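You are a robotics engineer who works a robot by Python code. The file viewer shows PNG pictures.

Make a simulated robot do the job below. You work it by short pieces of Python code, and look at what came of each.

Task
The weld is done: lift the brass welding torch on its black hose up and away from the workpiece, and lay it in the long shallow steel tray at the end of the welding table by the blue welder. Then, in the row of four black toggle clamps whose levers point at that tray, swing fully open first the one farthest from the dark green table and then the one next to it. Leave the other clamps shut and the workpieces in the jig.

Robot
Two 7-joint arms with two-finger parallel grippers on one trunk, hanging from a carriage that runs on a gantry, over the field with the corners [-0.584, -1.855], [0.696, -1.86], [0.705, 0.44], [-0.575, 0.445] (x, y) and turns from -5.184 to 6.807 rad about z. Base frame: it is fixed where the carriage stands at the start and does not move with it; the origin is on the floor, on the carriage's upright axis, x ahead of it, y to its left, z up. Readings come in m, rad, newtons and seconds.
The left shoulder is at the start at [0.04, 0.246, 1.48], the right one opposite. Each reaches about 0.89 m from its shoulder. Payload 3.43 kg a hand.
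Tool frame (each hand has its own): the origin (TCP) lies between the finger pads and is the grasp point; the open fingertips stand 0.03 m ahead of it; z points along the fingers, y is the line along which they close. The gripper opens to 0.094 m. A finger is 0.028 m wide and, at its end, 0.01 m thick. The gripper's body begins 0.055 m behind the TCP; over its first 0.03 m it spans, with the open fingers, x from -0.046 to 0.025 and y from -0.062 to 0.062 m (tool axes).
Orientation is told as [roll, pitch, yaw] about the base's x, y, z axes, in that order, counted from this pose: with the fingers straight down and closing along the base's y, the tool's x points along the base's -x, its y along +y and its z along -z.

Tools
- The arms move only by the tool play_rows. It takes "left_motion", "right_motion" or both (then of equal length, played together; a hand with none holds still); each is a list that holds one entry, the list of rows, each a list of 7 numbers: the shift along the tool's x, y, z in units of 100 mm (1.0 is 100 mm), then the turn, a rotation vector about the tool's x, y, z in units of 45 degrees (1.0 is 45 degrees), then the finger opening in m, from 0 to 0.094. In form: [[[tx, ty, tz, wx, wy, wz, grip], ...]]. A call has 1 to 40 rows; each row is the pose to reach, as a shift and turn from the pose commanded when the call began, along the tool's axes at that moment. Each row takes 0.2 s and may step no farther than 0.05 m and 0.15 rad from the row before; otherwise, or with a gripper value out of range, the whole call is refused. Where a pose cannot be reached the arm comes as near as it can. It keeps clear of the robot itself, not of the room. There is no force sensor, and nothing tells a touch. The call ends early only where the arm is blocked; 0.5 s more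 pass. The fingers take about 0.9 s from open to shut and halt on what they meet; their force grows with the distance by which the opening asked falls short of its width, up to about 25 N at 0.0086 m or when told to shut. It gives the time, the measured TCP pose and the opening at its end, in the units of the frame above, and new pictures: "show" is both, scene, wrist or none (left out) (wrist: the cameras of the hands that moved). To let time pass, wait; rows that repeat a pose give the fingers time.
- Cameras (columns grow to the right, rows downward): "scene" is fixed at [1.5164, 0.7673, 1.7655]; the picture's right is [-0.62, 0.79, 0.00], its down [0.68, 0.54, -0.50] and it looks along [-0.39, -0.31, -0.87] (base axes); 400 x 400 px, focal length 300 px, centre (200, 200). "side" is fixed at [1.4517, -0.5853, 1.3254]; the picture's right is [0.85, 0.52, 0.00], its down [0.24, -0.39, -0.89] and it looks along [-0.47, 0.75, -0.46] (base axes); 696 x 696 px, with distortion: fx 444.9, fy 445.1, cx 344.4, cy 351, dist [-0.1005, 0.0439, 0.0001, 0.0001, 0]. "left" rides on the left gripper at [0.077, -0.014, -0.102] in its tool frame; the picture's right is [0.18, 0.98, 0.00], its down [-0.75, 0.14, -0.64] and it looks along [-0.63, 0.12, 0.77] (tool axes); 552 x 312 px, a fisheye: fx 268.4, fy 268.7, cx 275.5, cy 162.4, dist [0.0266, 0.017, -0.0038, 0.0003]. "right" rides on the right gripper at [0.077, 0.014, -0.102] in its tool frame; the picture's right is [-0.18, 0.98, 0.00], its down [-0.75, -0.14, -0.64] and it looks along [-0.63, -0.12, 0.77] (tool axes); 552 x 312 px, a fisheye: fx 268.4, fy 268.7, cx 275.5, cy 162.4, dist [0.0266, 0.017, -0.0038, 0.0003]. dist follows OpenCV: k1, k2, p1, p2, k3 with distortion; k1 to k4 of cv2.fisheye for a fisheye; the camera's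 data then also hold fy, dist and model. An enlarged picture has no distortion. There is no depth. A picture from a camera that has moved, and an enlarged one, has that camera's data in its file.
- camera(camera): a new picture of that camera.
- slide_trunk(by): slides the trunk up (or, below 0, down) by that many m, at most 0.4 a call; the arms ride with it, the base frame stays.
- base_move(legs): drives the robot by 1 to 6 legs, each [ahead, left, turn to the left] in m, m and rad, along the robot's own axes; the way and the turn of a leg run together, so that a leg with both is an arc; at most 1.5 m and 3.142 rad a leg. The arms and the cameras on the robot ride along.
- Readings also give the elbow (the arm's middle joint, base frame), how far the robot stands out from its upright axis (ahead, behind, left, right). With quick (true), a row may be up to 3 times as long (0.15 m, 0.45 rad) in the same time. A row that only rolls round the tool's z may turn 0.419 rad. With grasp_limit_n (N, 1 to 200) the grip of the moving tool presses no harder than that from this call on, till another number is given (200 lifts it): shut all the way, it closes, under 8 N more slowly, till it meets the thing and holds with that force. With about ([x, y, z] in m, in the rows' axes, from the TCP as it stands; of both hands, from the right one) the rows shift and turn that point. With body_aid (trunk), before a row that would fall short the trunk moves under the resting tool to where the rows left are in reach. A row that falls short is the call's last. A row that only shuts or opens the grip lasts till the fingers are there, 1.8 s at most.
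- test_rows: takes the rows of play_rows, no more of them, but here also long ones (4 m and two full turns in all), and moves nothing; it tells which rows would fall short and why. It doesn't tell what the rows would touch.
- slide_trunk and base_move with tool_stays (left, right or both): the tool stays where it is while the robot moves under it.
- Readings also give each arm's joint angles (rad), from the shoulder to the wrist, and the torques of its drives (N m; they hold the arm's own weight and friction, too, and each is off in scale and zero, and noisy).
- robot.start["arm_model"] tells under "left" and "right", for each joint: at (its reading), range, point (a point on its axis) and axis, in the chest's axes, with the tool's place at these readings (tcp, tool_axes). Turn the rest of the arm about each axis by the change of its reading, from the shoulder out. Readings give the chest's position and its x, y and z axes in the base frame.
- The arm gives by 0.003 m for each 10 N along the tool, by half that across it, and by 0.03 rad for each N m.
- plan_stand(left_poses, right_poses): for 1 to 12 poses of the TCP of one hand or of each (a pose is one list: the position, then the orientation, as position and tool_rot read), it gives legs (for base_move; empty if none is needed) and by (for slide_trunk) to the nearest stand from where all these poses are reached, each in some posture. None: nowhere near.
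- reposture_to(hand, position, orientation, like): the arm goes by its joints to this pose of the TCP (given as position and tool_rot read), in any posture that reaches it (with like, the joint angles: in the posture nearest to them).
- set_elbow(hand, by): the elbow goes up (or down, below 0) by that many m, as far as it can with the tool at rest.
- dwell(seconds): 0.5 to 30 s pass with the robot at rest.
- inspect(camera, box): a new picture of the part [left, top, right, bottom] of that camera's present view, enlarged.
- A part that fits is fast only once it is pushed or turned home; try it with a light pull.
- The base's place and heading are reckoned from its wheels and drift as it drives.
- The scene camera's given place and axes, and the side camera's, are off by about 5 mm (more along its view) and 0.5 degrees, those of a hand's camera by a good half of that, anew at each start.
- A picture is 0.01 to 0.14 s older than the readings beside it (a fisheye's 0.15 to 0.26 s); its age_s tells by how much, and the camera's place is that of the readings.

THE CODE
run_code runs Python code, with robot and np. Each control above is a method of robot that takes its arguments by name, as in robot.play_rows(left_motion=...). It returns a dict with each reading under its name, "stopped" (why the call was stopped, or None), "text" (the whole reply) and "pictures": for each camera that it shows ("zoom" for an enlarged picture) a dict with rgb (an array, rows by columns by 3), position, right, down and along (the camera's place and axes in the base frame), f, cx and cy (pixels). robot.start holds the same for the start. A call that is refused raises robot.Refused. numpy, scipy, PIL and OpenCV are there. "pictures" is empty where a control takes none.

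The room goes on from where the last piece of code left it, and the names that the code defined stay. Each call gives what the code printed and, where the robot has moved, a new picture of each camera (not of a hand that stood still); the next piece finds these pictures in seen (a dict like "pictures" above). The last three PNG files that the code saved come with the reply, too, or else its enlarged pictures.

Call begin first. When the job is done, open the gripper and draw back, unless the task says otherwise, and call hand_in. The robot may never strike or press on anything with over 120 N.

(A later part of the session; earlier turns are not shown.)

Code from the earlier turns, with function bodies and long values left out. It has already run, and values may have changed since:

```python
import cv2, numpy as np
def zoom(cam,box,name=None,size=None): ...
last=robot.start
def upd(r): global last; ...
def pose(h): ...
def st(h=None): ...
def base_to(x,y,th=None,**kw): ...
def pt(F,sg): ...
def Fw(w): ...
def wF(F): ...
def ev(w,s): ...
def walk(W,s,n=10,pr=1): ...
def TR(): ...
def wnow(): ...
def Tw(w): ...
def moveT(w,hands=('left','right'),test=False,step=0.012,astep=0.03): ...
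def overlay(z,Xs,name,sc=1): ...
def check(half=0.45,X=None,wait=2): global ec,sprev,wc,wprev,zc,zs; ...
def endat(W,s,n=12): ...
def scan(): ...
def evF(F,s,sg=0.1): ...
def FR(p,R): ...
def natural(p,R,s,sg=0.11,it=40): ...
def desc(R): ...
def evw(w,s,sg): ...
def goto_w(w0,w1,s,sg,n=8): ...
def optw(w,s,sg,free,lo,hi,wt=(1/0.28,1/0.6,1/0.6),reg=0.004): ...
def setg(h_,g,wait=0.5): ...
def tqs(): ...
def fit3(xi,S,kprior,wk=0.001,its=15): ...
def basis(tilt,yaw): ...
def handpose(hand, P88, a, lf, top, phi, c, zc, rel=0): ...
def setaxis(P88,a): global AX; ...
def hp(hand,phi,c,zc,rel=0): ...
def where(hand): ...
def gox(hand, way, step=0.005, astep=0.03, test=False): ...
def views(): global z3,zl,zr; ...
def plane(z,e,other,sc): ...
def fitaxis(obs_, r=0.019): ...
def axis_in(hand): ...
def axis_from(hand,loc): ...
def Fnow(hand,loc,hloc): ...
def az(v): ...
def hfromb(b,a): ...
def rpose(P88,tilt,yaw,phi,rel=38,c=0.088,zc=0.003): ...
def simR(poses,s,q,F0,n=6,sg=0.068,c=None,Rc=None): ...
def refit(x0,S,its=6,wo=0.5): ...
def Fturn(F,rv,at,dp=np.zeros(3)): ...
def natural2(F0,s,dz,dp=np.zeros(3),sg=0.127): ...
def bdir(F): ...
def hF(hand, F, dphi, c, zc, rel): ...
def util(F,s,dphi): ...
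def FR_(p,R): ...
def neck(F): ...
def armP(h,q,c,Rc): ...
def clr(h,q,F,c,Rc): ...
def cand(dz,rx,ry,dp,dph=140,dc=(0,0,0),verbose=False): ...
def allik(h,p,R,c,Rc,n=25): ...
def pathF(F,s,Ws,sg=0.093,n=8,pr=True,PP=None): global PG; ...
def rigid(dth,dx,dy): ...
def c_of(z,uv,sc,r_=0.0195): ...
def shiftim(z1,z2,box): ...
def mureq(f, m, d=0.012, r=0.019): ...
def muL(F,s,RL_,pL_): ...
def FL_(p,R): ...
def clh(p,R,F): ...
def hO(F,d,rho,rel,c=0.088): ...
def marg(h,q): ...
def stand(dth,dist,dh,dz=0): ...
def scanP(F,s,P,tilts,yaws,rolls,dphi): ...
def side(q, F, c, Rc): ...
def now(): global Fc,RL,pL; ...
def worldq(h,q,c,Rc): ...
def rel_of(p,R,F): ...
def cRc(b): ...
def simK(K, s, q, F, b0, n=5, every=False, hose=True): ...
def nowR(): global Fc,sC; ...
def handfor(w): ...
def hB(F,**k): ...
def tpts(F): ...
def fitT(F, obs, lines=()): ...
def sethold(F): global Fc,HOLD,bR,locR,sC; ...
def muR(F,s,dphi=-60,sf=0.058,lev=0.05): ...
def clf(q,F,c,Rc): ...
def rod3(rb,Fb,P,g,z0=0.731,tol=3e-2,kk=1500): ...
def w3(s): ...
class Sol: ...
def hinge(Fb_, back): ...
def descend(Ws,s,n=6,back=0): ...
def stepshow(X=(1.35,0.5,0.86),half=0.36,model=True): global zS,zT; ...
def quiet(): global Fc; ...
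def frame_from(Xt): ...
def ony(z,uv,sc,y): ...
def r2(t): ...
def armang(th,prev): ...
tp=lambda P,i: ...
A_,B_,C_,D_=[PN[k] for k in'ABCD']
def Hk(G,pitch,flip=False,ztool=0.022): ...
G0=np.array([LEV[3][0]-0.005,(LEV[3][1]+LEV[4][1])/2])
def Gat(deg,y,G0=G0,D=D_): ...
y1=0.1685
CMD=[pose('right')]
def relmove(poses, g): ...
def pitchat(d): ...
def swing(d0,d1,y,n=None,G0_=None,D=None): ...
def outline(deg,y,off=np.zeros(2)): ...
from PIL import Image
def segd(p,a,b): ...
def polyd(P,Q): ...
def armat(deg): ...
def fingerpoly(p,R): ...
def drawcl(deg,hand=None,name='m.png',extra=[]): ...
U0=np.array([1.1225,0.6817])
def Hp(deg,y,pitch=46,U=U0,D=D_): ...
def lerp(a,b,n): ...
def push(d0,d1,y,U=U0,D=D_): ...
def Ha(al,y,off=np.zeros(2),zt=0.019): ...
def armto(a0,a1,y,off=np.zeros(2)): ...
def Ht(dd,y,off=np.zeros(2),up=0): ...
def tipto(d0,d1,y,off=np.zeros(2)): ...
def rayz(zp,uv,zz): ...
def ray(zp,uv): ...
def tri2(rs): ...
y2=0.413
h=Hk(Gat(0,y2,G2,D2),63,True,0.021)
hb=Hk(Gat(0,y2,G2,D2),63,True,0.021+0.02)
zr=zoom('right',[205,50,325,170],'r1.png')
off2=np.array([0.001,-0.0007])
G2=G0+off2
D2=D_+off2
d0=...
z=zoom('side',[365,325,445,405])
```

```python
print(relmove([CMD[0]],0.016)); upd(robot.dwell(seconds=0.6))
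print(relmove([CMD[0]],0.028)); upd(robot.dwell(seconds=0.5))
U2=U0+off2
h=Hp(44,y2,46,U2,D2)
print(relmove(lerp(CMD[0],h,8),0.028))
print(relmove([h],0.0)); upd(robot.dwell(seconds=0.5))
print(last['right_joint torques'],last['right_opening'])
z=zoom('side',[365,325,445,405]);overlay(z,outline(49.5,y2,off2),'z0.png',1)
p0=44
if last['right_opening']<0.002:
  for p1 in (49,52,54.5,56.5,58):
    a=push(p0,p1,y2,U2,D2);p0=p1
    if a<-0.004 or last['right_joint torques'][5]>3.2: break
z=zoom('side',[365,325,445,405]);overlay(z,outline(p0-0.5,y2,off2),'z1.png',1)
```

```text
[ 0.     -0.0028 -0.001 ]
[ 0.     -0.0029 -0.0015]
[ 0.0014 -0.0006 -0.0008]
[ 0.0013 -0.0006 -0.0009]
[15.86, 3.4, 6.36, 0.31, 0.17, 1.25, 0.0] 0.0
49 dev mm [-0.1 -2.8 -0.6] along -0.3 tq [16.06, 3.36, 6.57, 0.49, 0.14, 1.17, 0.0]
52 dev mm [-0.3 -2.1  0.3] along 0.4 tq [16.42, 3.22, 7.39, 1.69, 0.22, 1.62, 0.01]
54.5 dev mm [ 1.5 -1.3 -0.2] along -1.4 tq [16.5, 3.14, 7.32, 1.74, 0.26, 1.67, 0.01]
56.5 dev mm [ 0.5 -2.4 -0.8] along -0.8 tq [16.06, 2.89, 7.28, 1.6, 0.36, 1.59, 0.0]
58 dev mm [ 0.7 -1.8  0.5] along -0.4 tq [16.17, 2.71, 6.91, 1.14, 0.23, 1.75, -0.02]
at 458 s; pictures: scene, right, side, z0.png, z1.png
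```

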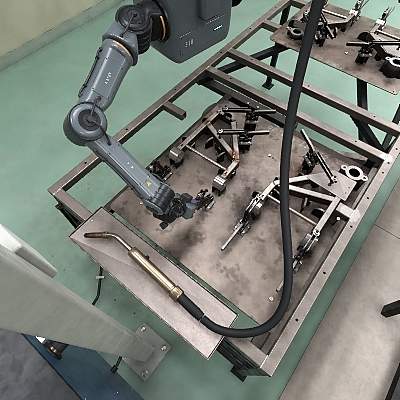

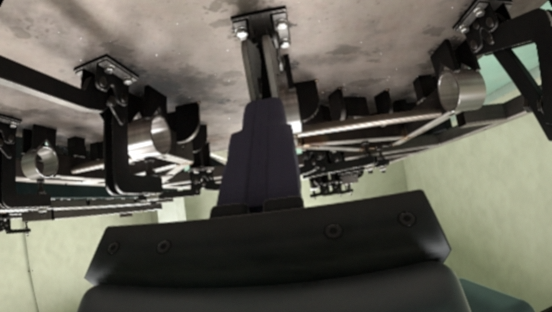

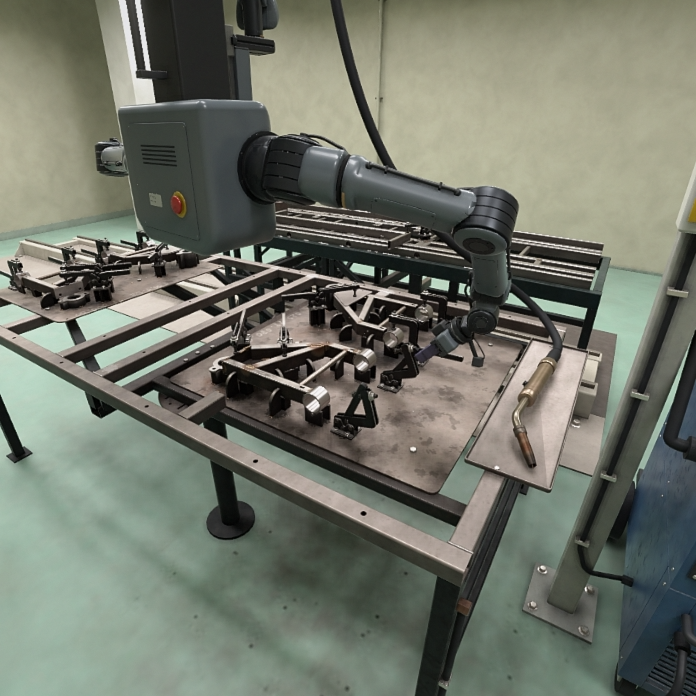

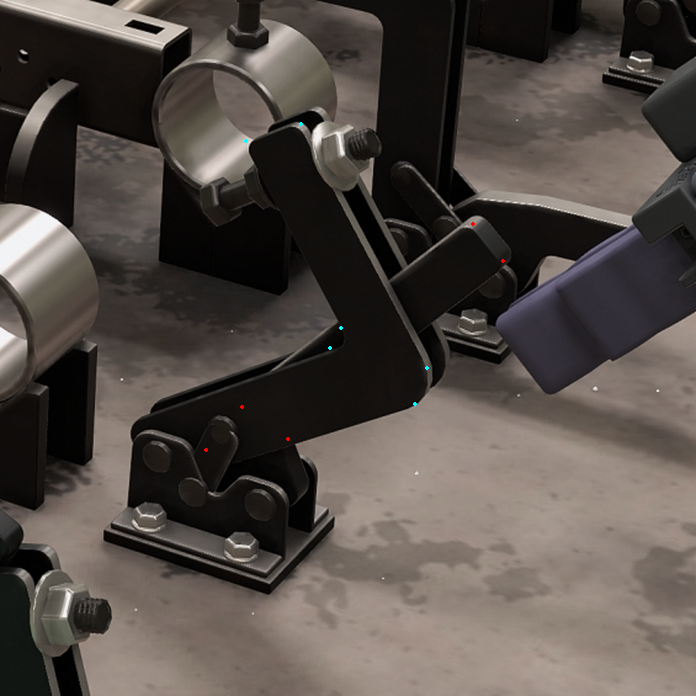

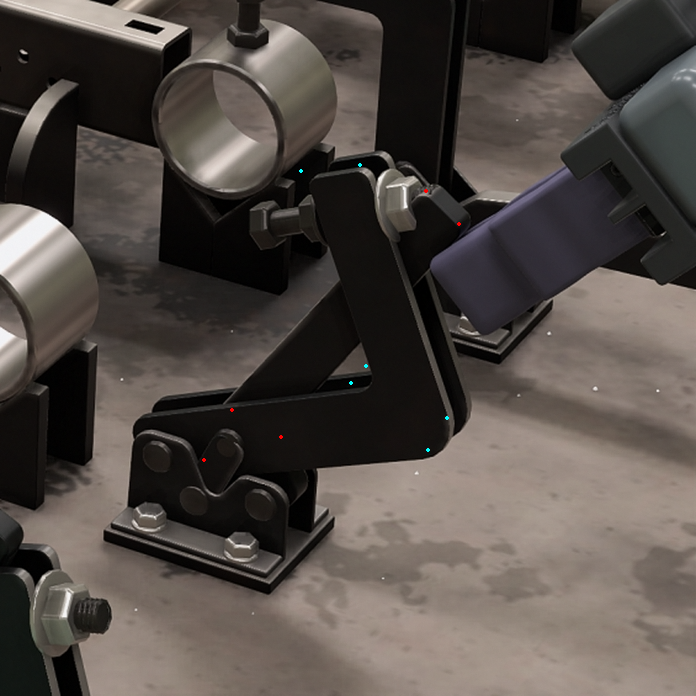

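```python
h=Hp(50,y2,46,U2,D2);h=(h[0]+np.array([0.015,0,0.012]),h[1])
print(relmove(lerp(CMD[0],h,6),0.0))
print(relmove([CMD[0]],0.045))
a0=-68.5;ya=y2+0.001
h=Ha(a0,ya,off2,0.02);hb=(h[0]-0.035*h[1][:,2],h[1])
print(relmove(lerp(CMD[0],hb,6),0.045),last['right_opening'])
print(relmove(lerp(CMD[0],h,7),0.045)); print(pose('right')[0],last['right_joint torques'])
z=zoom('side',[365,325,445,405]);overlay(z,outline(58,y2,off2),'z1.png',1)
```

```text
[ 0.0009 -0.0021 -0.0007]
[ 0.0001  0.0003 -0.0008]
[-0.0004 -0.0007  0.    ] 0.0447
[ 0.0002 -0.0029  0.    ]
[1.066  0.4111 0.7507] [15.17, 2.77, 6.88, 1.9, 0.33, 0.91, 0.03]
at 464 s; pictures: scene, right, side, z1.png
```

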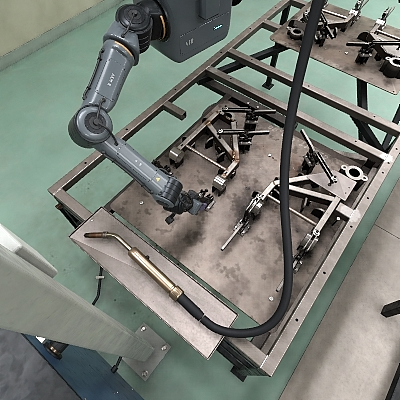

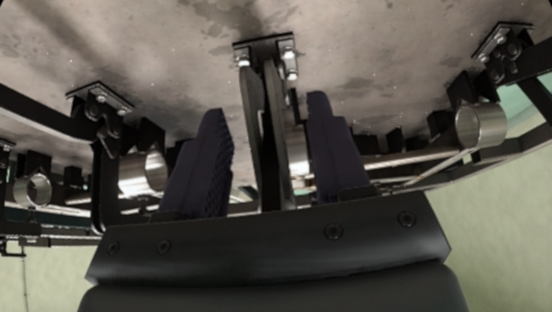

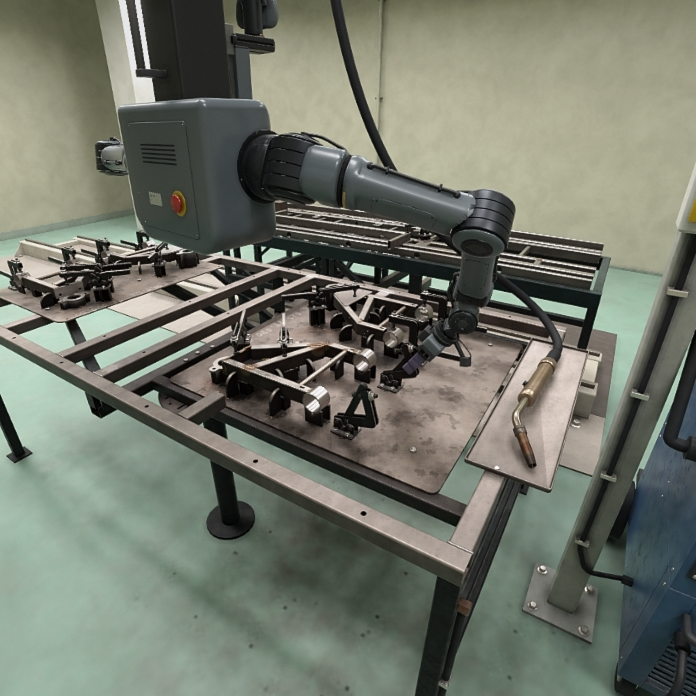

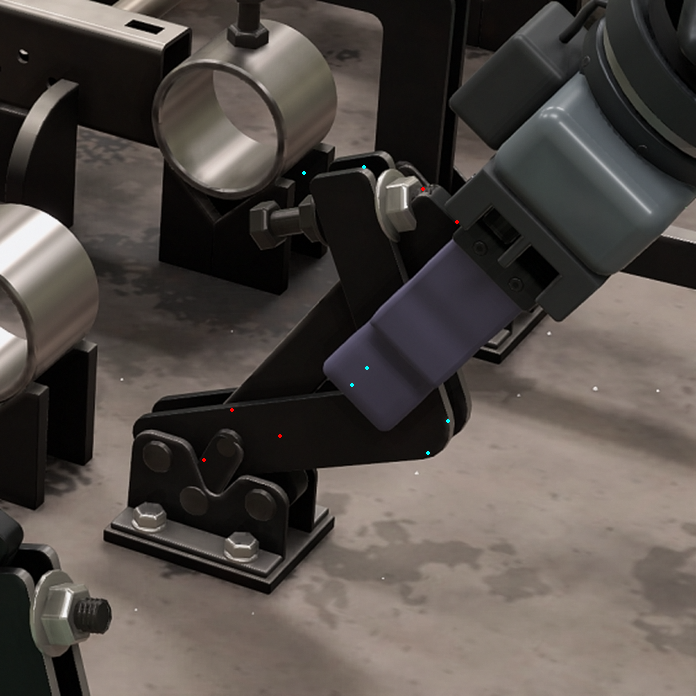

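```python
ya=y2+0.002;h=Ha(a0,ya,off2,0.02)
print(relmove([h],0.03)); print(last['right_joint torques'])
print(relmove([h],0.0)); upd(robot.dwell(seconds=0.5)); print(pose('right')[0],last['right_opening'],last['right_joint torques'])
for a1 in (-70.5,-72.5,-74.5,-76,-77,-78,-79):
    a=armto(a0,a1,ya,off2);a0=a1
    if a<-0.005 or last['right_joint torques'][5]<-1.3: break
z=zoom('side',[365,325,445,405]);overlay(z,outline(68,y2,off2),'z1.png',1)
```

```text
[ 0.0004 -0.0018 -0.0002]
[15.96, 2.83, 6.55, 1.5, 0.22, 0.97, 0.0]
[ 0.0031 -0.0021  0.    ]
[1.0689 0.4129 0.7507] 0.0176 [15.12, 2.01, 6.95, 2.77, 0.45, 1.41, -0.07]
-70.5 dev mm [ 2.  -2.1  0.7] along 0.6 open 0.0176 tq [14.25, 1.93, 6.58, 2.16, 0.41, 1.29, -0.02]
-72.5 dev mm [ 0.8 -2.1  1. ] along -0.4 open 0.0176 tq [16.12, 2.18, 7.3, 2.85, 0.5, 2.16, -0.11]
-74.5 dev mm [ 1.1 -2.4  0.4] along 0.2 open 0.0176 tq [14.8, 1.98, 6.67, 2.54, 0.51, 1.76, -0.04]
-76 dev mm [ 0.9 -2.1  0.9] along -0.3 open 0.0176 tq [14.68, 2.1, 6.56, 1.74, 0.62, 1.37, -0.04]
-77 dev mm [ 1.2 -1.8  0.8] along -0.1 open 0.0177 tq [15.14, 2.4, 6.32, 2.16, 0.48, 0.96, -0.19]
-78 dev mm [ 0.7 -2.6  1.5] along -1.1 open 0.0176 tq [13.61, 2.49, 5.28, -0.09, 0.59, 0.31, -0.12]
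-79 dev mm [ 1.4 -2.7  2.8] along -1.9 open 0.0175 tq [13.21, 3.04, 5.02, -1.2, 0.62, -0.8, -0.12]
at 471 s; pictures: scene, right, side, z1.png
```

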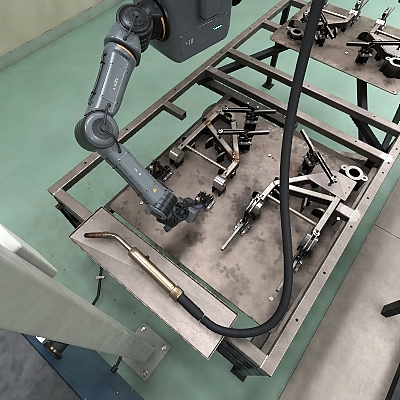

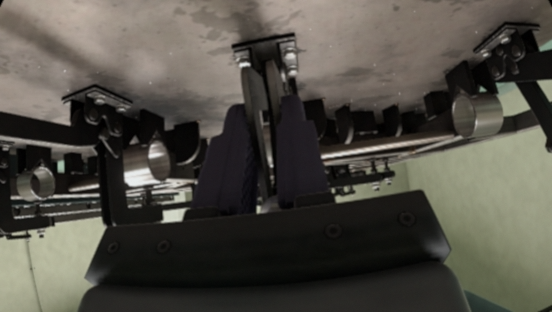

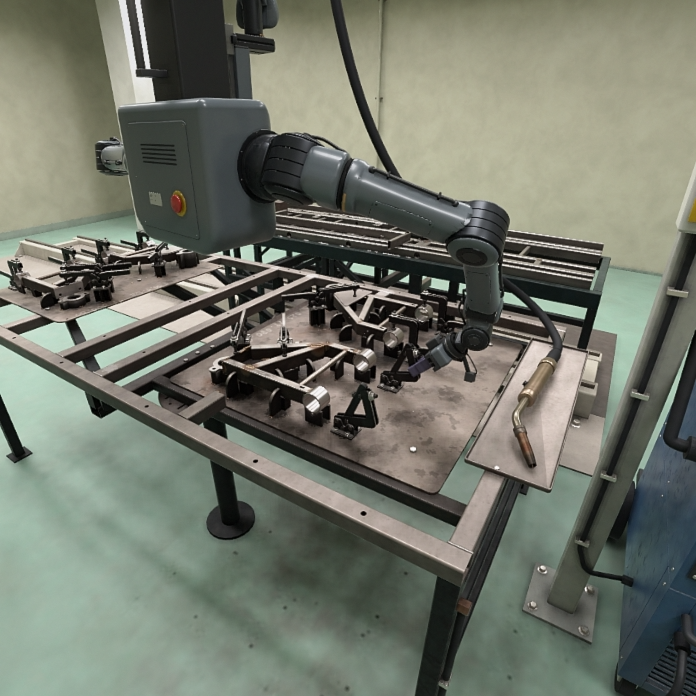

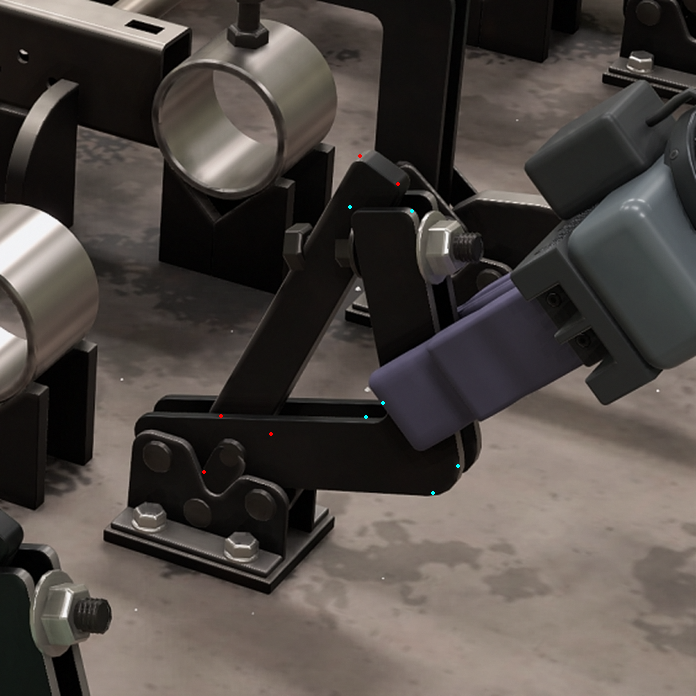

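```python
zA=z
a=armto(a0,-80,ya,off2);a0=-80
zB=zoom('side',[365,325,445,405]);overlay(zB,outline(68,y2,off2),'z0.png',1)
a=armto(a0,-78.8,ya,off2);a0=-78.8
print(relmove([CMD[0]],0.028)); upd(robot.dwell(seconds=0.5))
print(relmove([CMD[0]],0.045)); 
h=CMD[0];hb=(h[0]-0.065*h[1][:,2],h[1])
print(relmove(lerp(CMD[0],hb,10),0.045)); upd(robot.dwell(seconds=2))
z=zoom('side',[365,325,445,405]);overlay(z,outline(68,y2,off2),'z1.png',1)
import cv2
def sh(a,b,box):
    f=lambda q:cv2.cvtColor(q['rgb'],cv2.COLOR_RGB2GRAY)[box[1]:box[3],box[0]:box[2]].astype(np.float32)
    T=f(a);B=cv2.cvtColor(b['rgb'],cv2.COLOR_RGB2GRAY)[box[1]-15:box[3]+15,box[0]-15:box[2]+15].astype(np.float32)
    m=cv2.matchTemplate(B,T,cv2.TM_CCOEFF_NORMED);return np.array(cv2.minMaxLoc(m)[3])-15,round(float(m.max()),3)
for q in (zB,z): print('nut',sh(zA,q,(415,210,485,275)),'lever tip',sh(zA,q,(335,145,385,185)))
```

```text
-80 dev mm [-0.1 -1.3  4.2] along -3.8 open 0.0175 tq [13.06, 3.42, 3.89, -3.57, 0.61, -2.13, -0.14]
-78.8 dev mm [ 0.9 -1.3  2.3] along -1.7 open 0.0175 tq [14.31, 3.36, 4.97, -0.17, 0.48, -0.67, -0.24]
[ 0.0003 -0.001  -0.0002]
[ 0.0002 -0.001  -0.    ]
[ 0.0022 -0.0029  0.0002]
nut (array([0, 0]), 0.99) lever tip (array([-1, -1]), 0.987)
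nut (array([0, 0]), 0.989) lever tip (array([-1, -1]), 0.986)
at 478 s; pictures: scene, right, side, z0.png, z1.png
```

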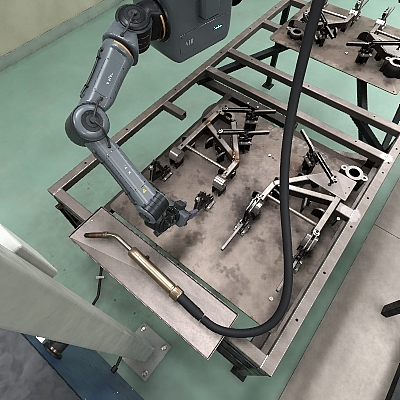

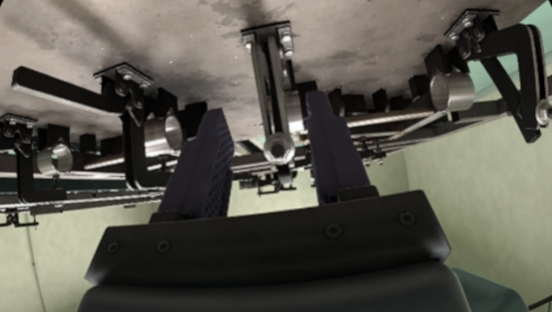

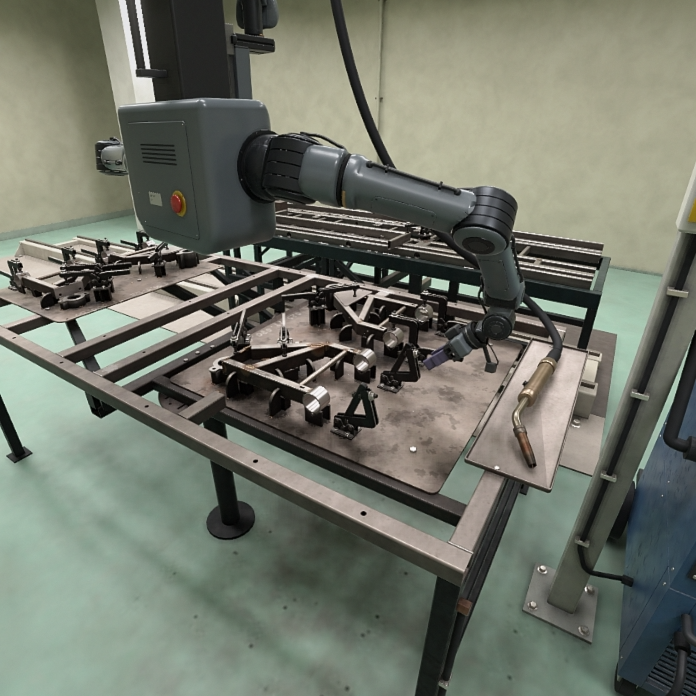

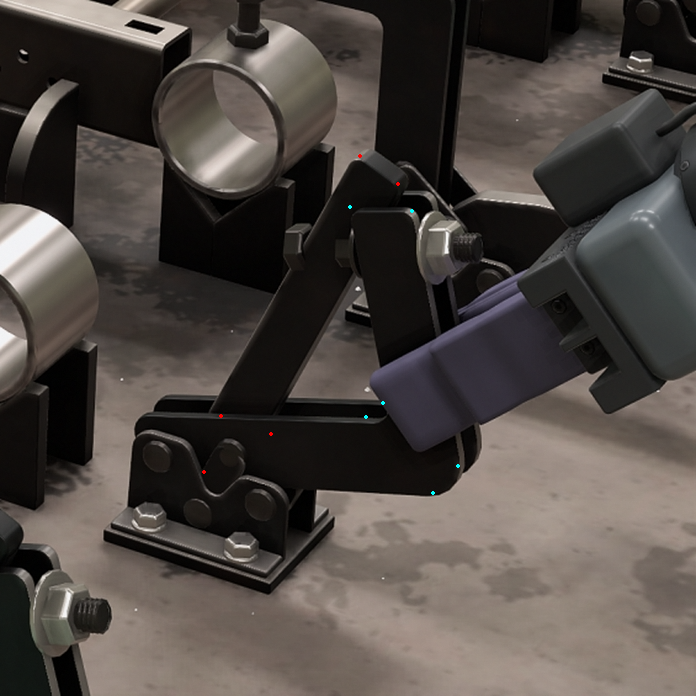

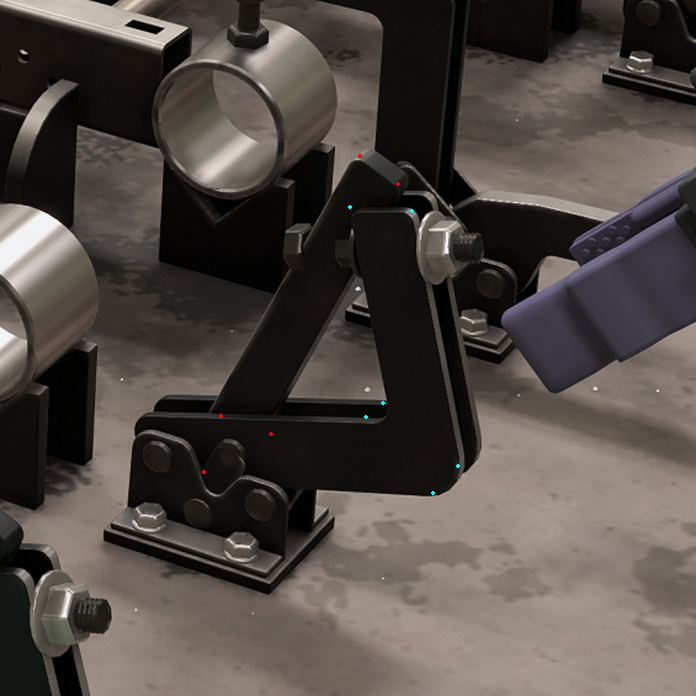

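```python
h=(CMD[0][0]+np.array([0.01,0,0.08]),CMD[0][1]);h2=Hk(np.array([1.12,0.38,0.94]),65,True,0.021)
print(relmove(lerp(CMD[0],h,8)+lerp(h,h2,12),0.045))
setg('right',0.09)
base_to(0.60,-0.25)
upd(robot.slide_trunk(by=0.15))
upd(robot.dwell(seconds=10));st()
za=zoom('side',[200,260,460,520],'a.png')
zb=zoom('side',[440,310,630,500],'b.png')
zc=zoom('scene',[50,80,380,410-10],'c.png',2) 
```

```text
[-0.0002 -0.0011 -0.0002]
left pos [-0.2117  0.3974  1.3203] rpy [ 1.393 -0.892  0.675] open 0.0714 
  q [2.335, 1.599, -2.475, 1.086, 0.01, -0.195, 0.97] tq [9.05, -16.12, 9.12, -0.43, 2.09, 0.0, -0.06] elb [0.0373, -0.0916, 1.3877]
right pos [1.0398 0.0445 1.1084] rpy [ 0.    -0.43   3.141] open 0.0898 
  q [1.712, 1.447, -1.857, 1.953, -1.281, 0.368, 0.358] tq [11.65, -1.76, 8.54, 0.47, 0.24, 0.76, -0.01] elb [1.1903, -0.239, 1.3994]
  t 499.2 base [0.5994, -0.2541, 1.406] chest [0.5999, -0.2535, 1.3983] stopped None
at 499 s; pictures: scene, right, left, side, a.png, b.png, c.png
```

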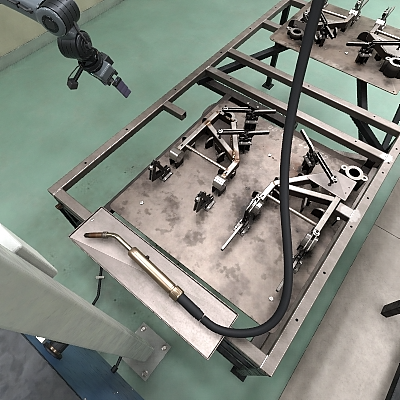

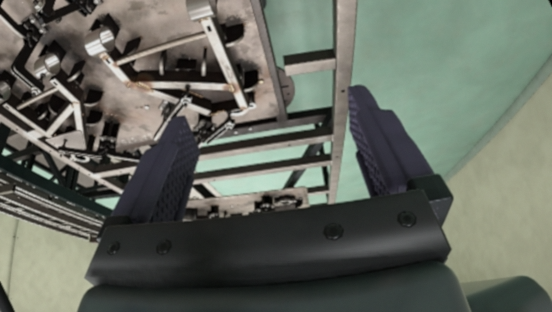

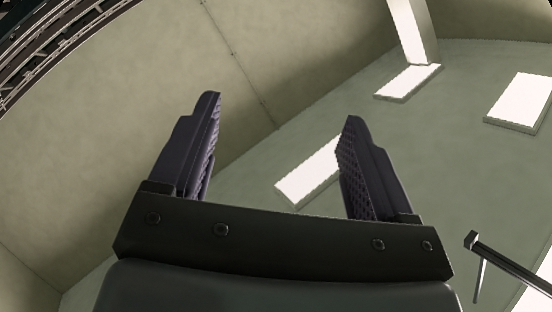

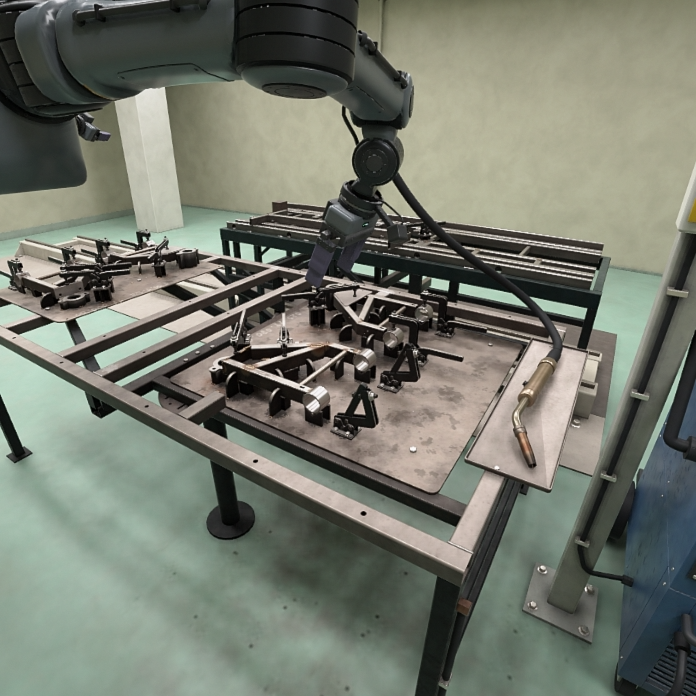

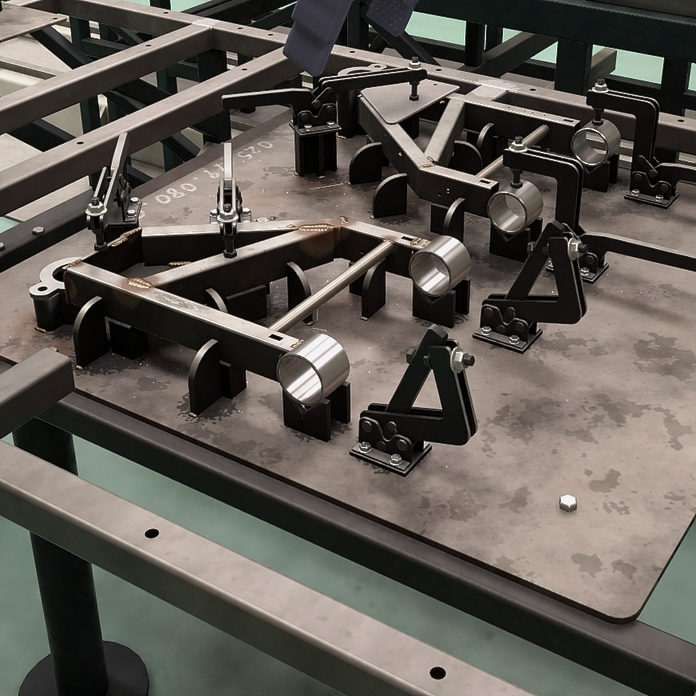

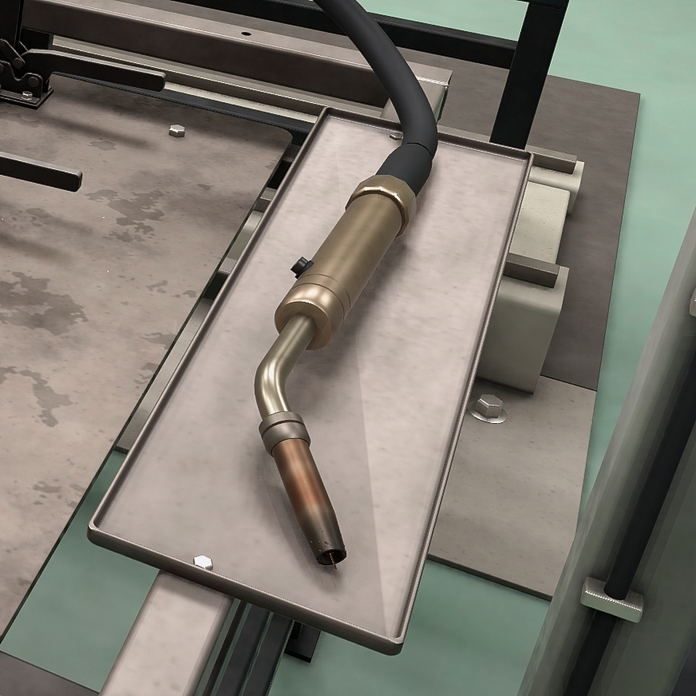

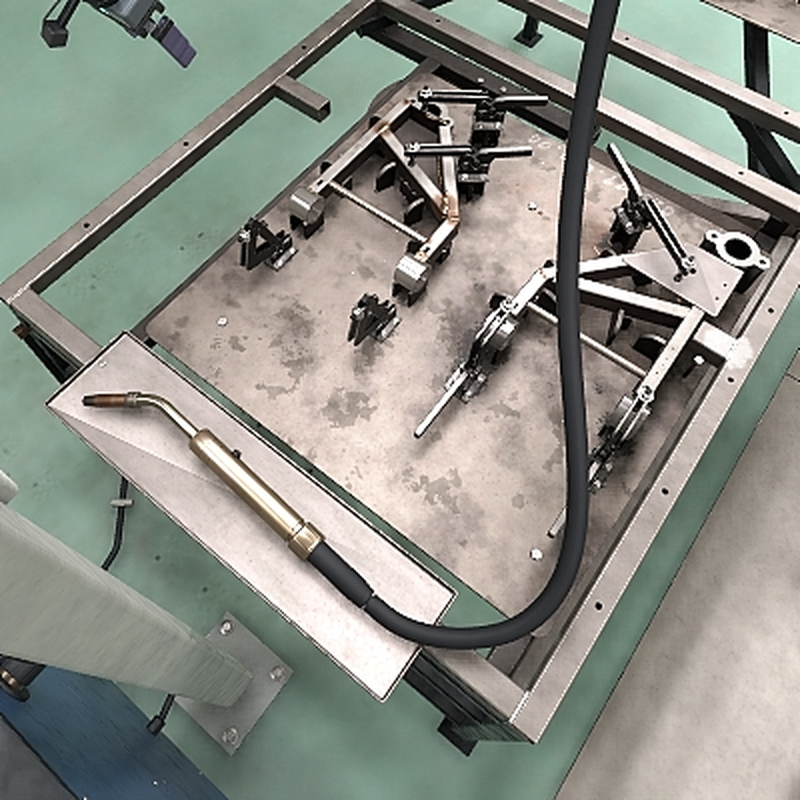

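```python
zn=zoom('side',[365,325,445,405]);print('clamp2',sh(z,zn,(415,210,485,275)),sh(z,zn,(335,145,385,185)))
z1_=zoom('side',[325,345,415,435]); overlay(z1_,outline(68,y1),'z1.png',1)
ims=[]
for cam,box,k in (('side',(0,210,620,520),2),('scene',(60,0,400,380),2)):
    a=Image.fromarray(robot.start['pictures'][cam]['rgb']).crop(box);b=Image.fromarray(robot.camera(camera=cam)['pictures'][cam]['rgb']).crop(box)
    a=a.resize((a.width*k,a.height*k),Image.LANCZOS);b=b.resize(a.size,Image.LANCZOS)
    im=Image.new('RGB',(a.width,a.height*2) if cam=='side' else (a.width*2,a.height));im.paste(a,(0,0));im.paste(b,(0,a.height) if cam=='side' else (a.width,0));im.save(cam+'_cmp.png')
```

```text
clamp2 (array([0, 0]), 0.996) (array([0, 0]), 0.999)
at 499 s; pictures: z1.png, side_cmp.png, scene_cmp.png
```

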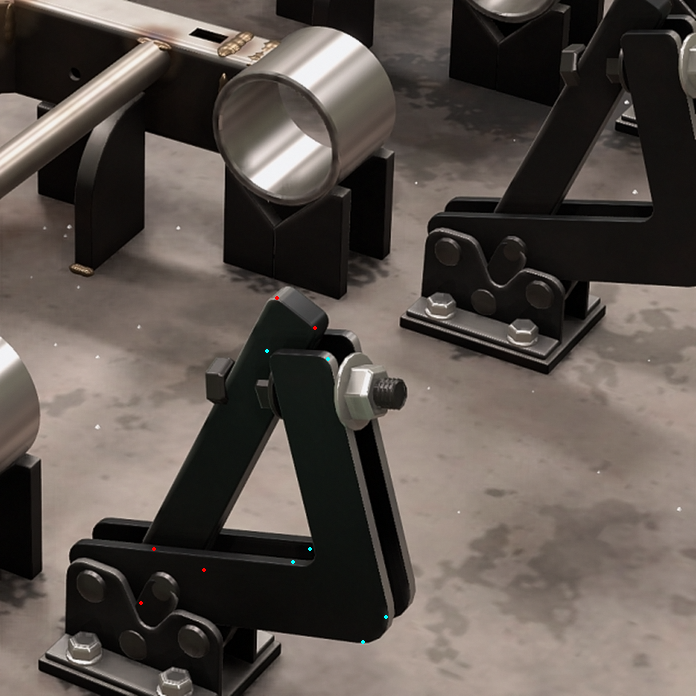

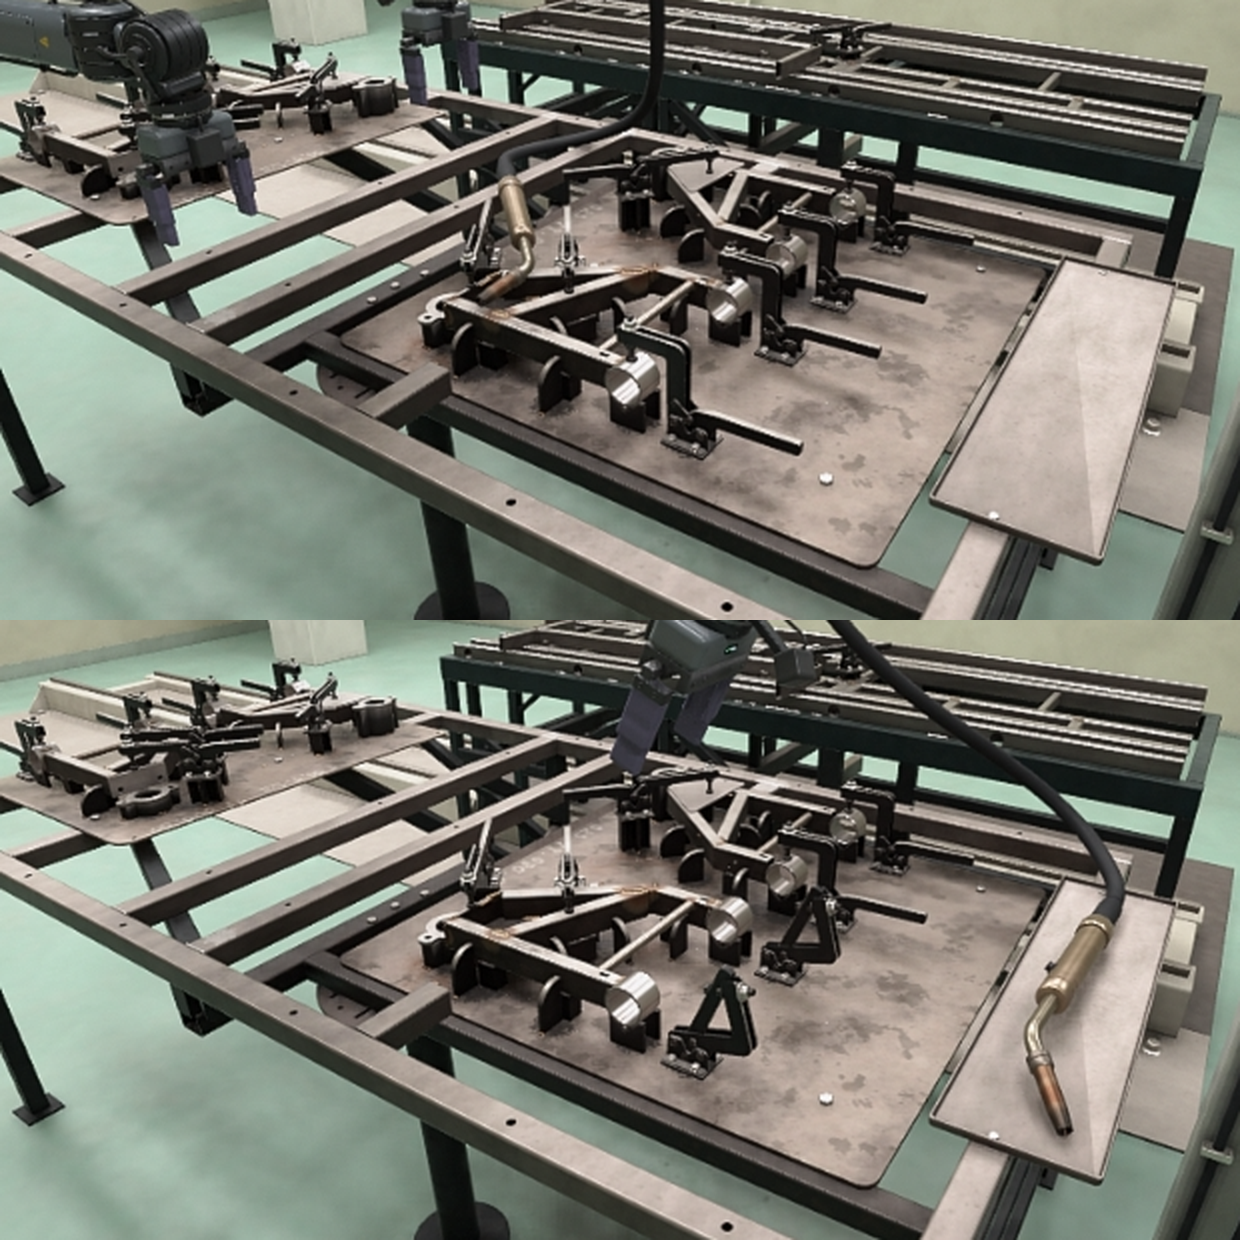

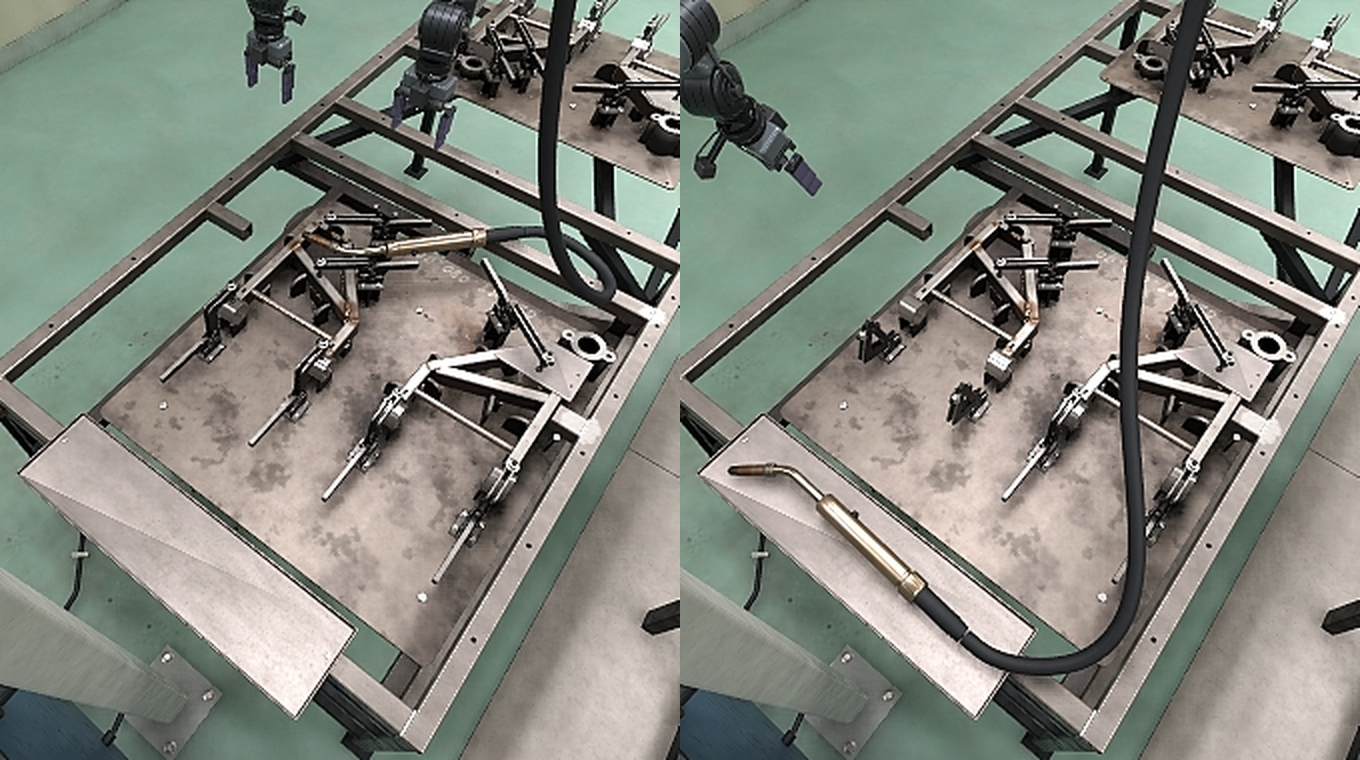

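Request:
hand_in()

```text
Handed in.
```

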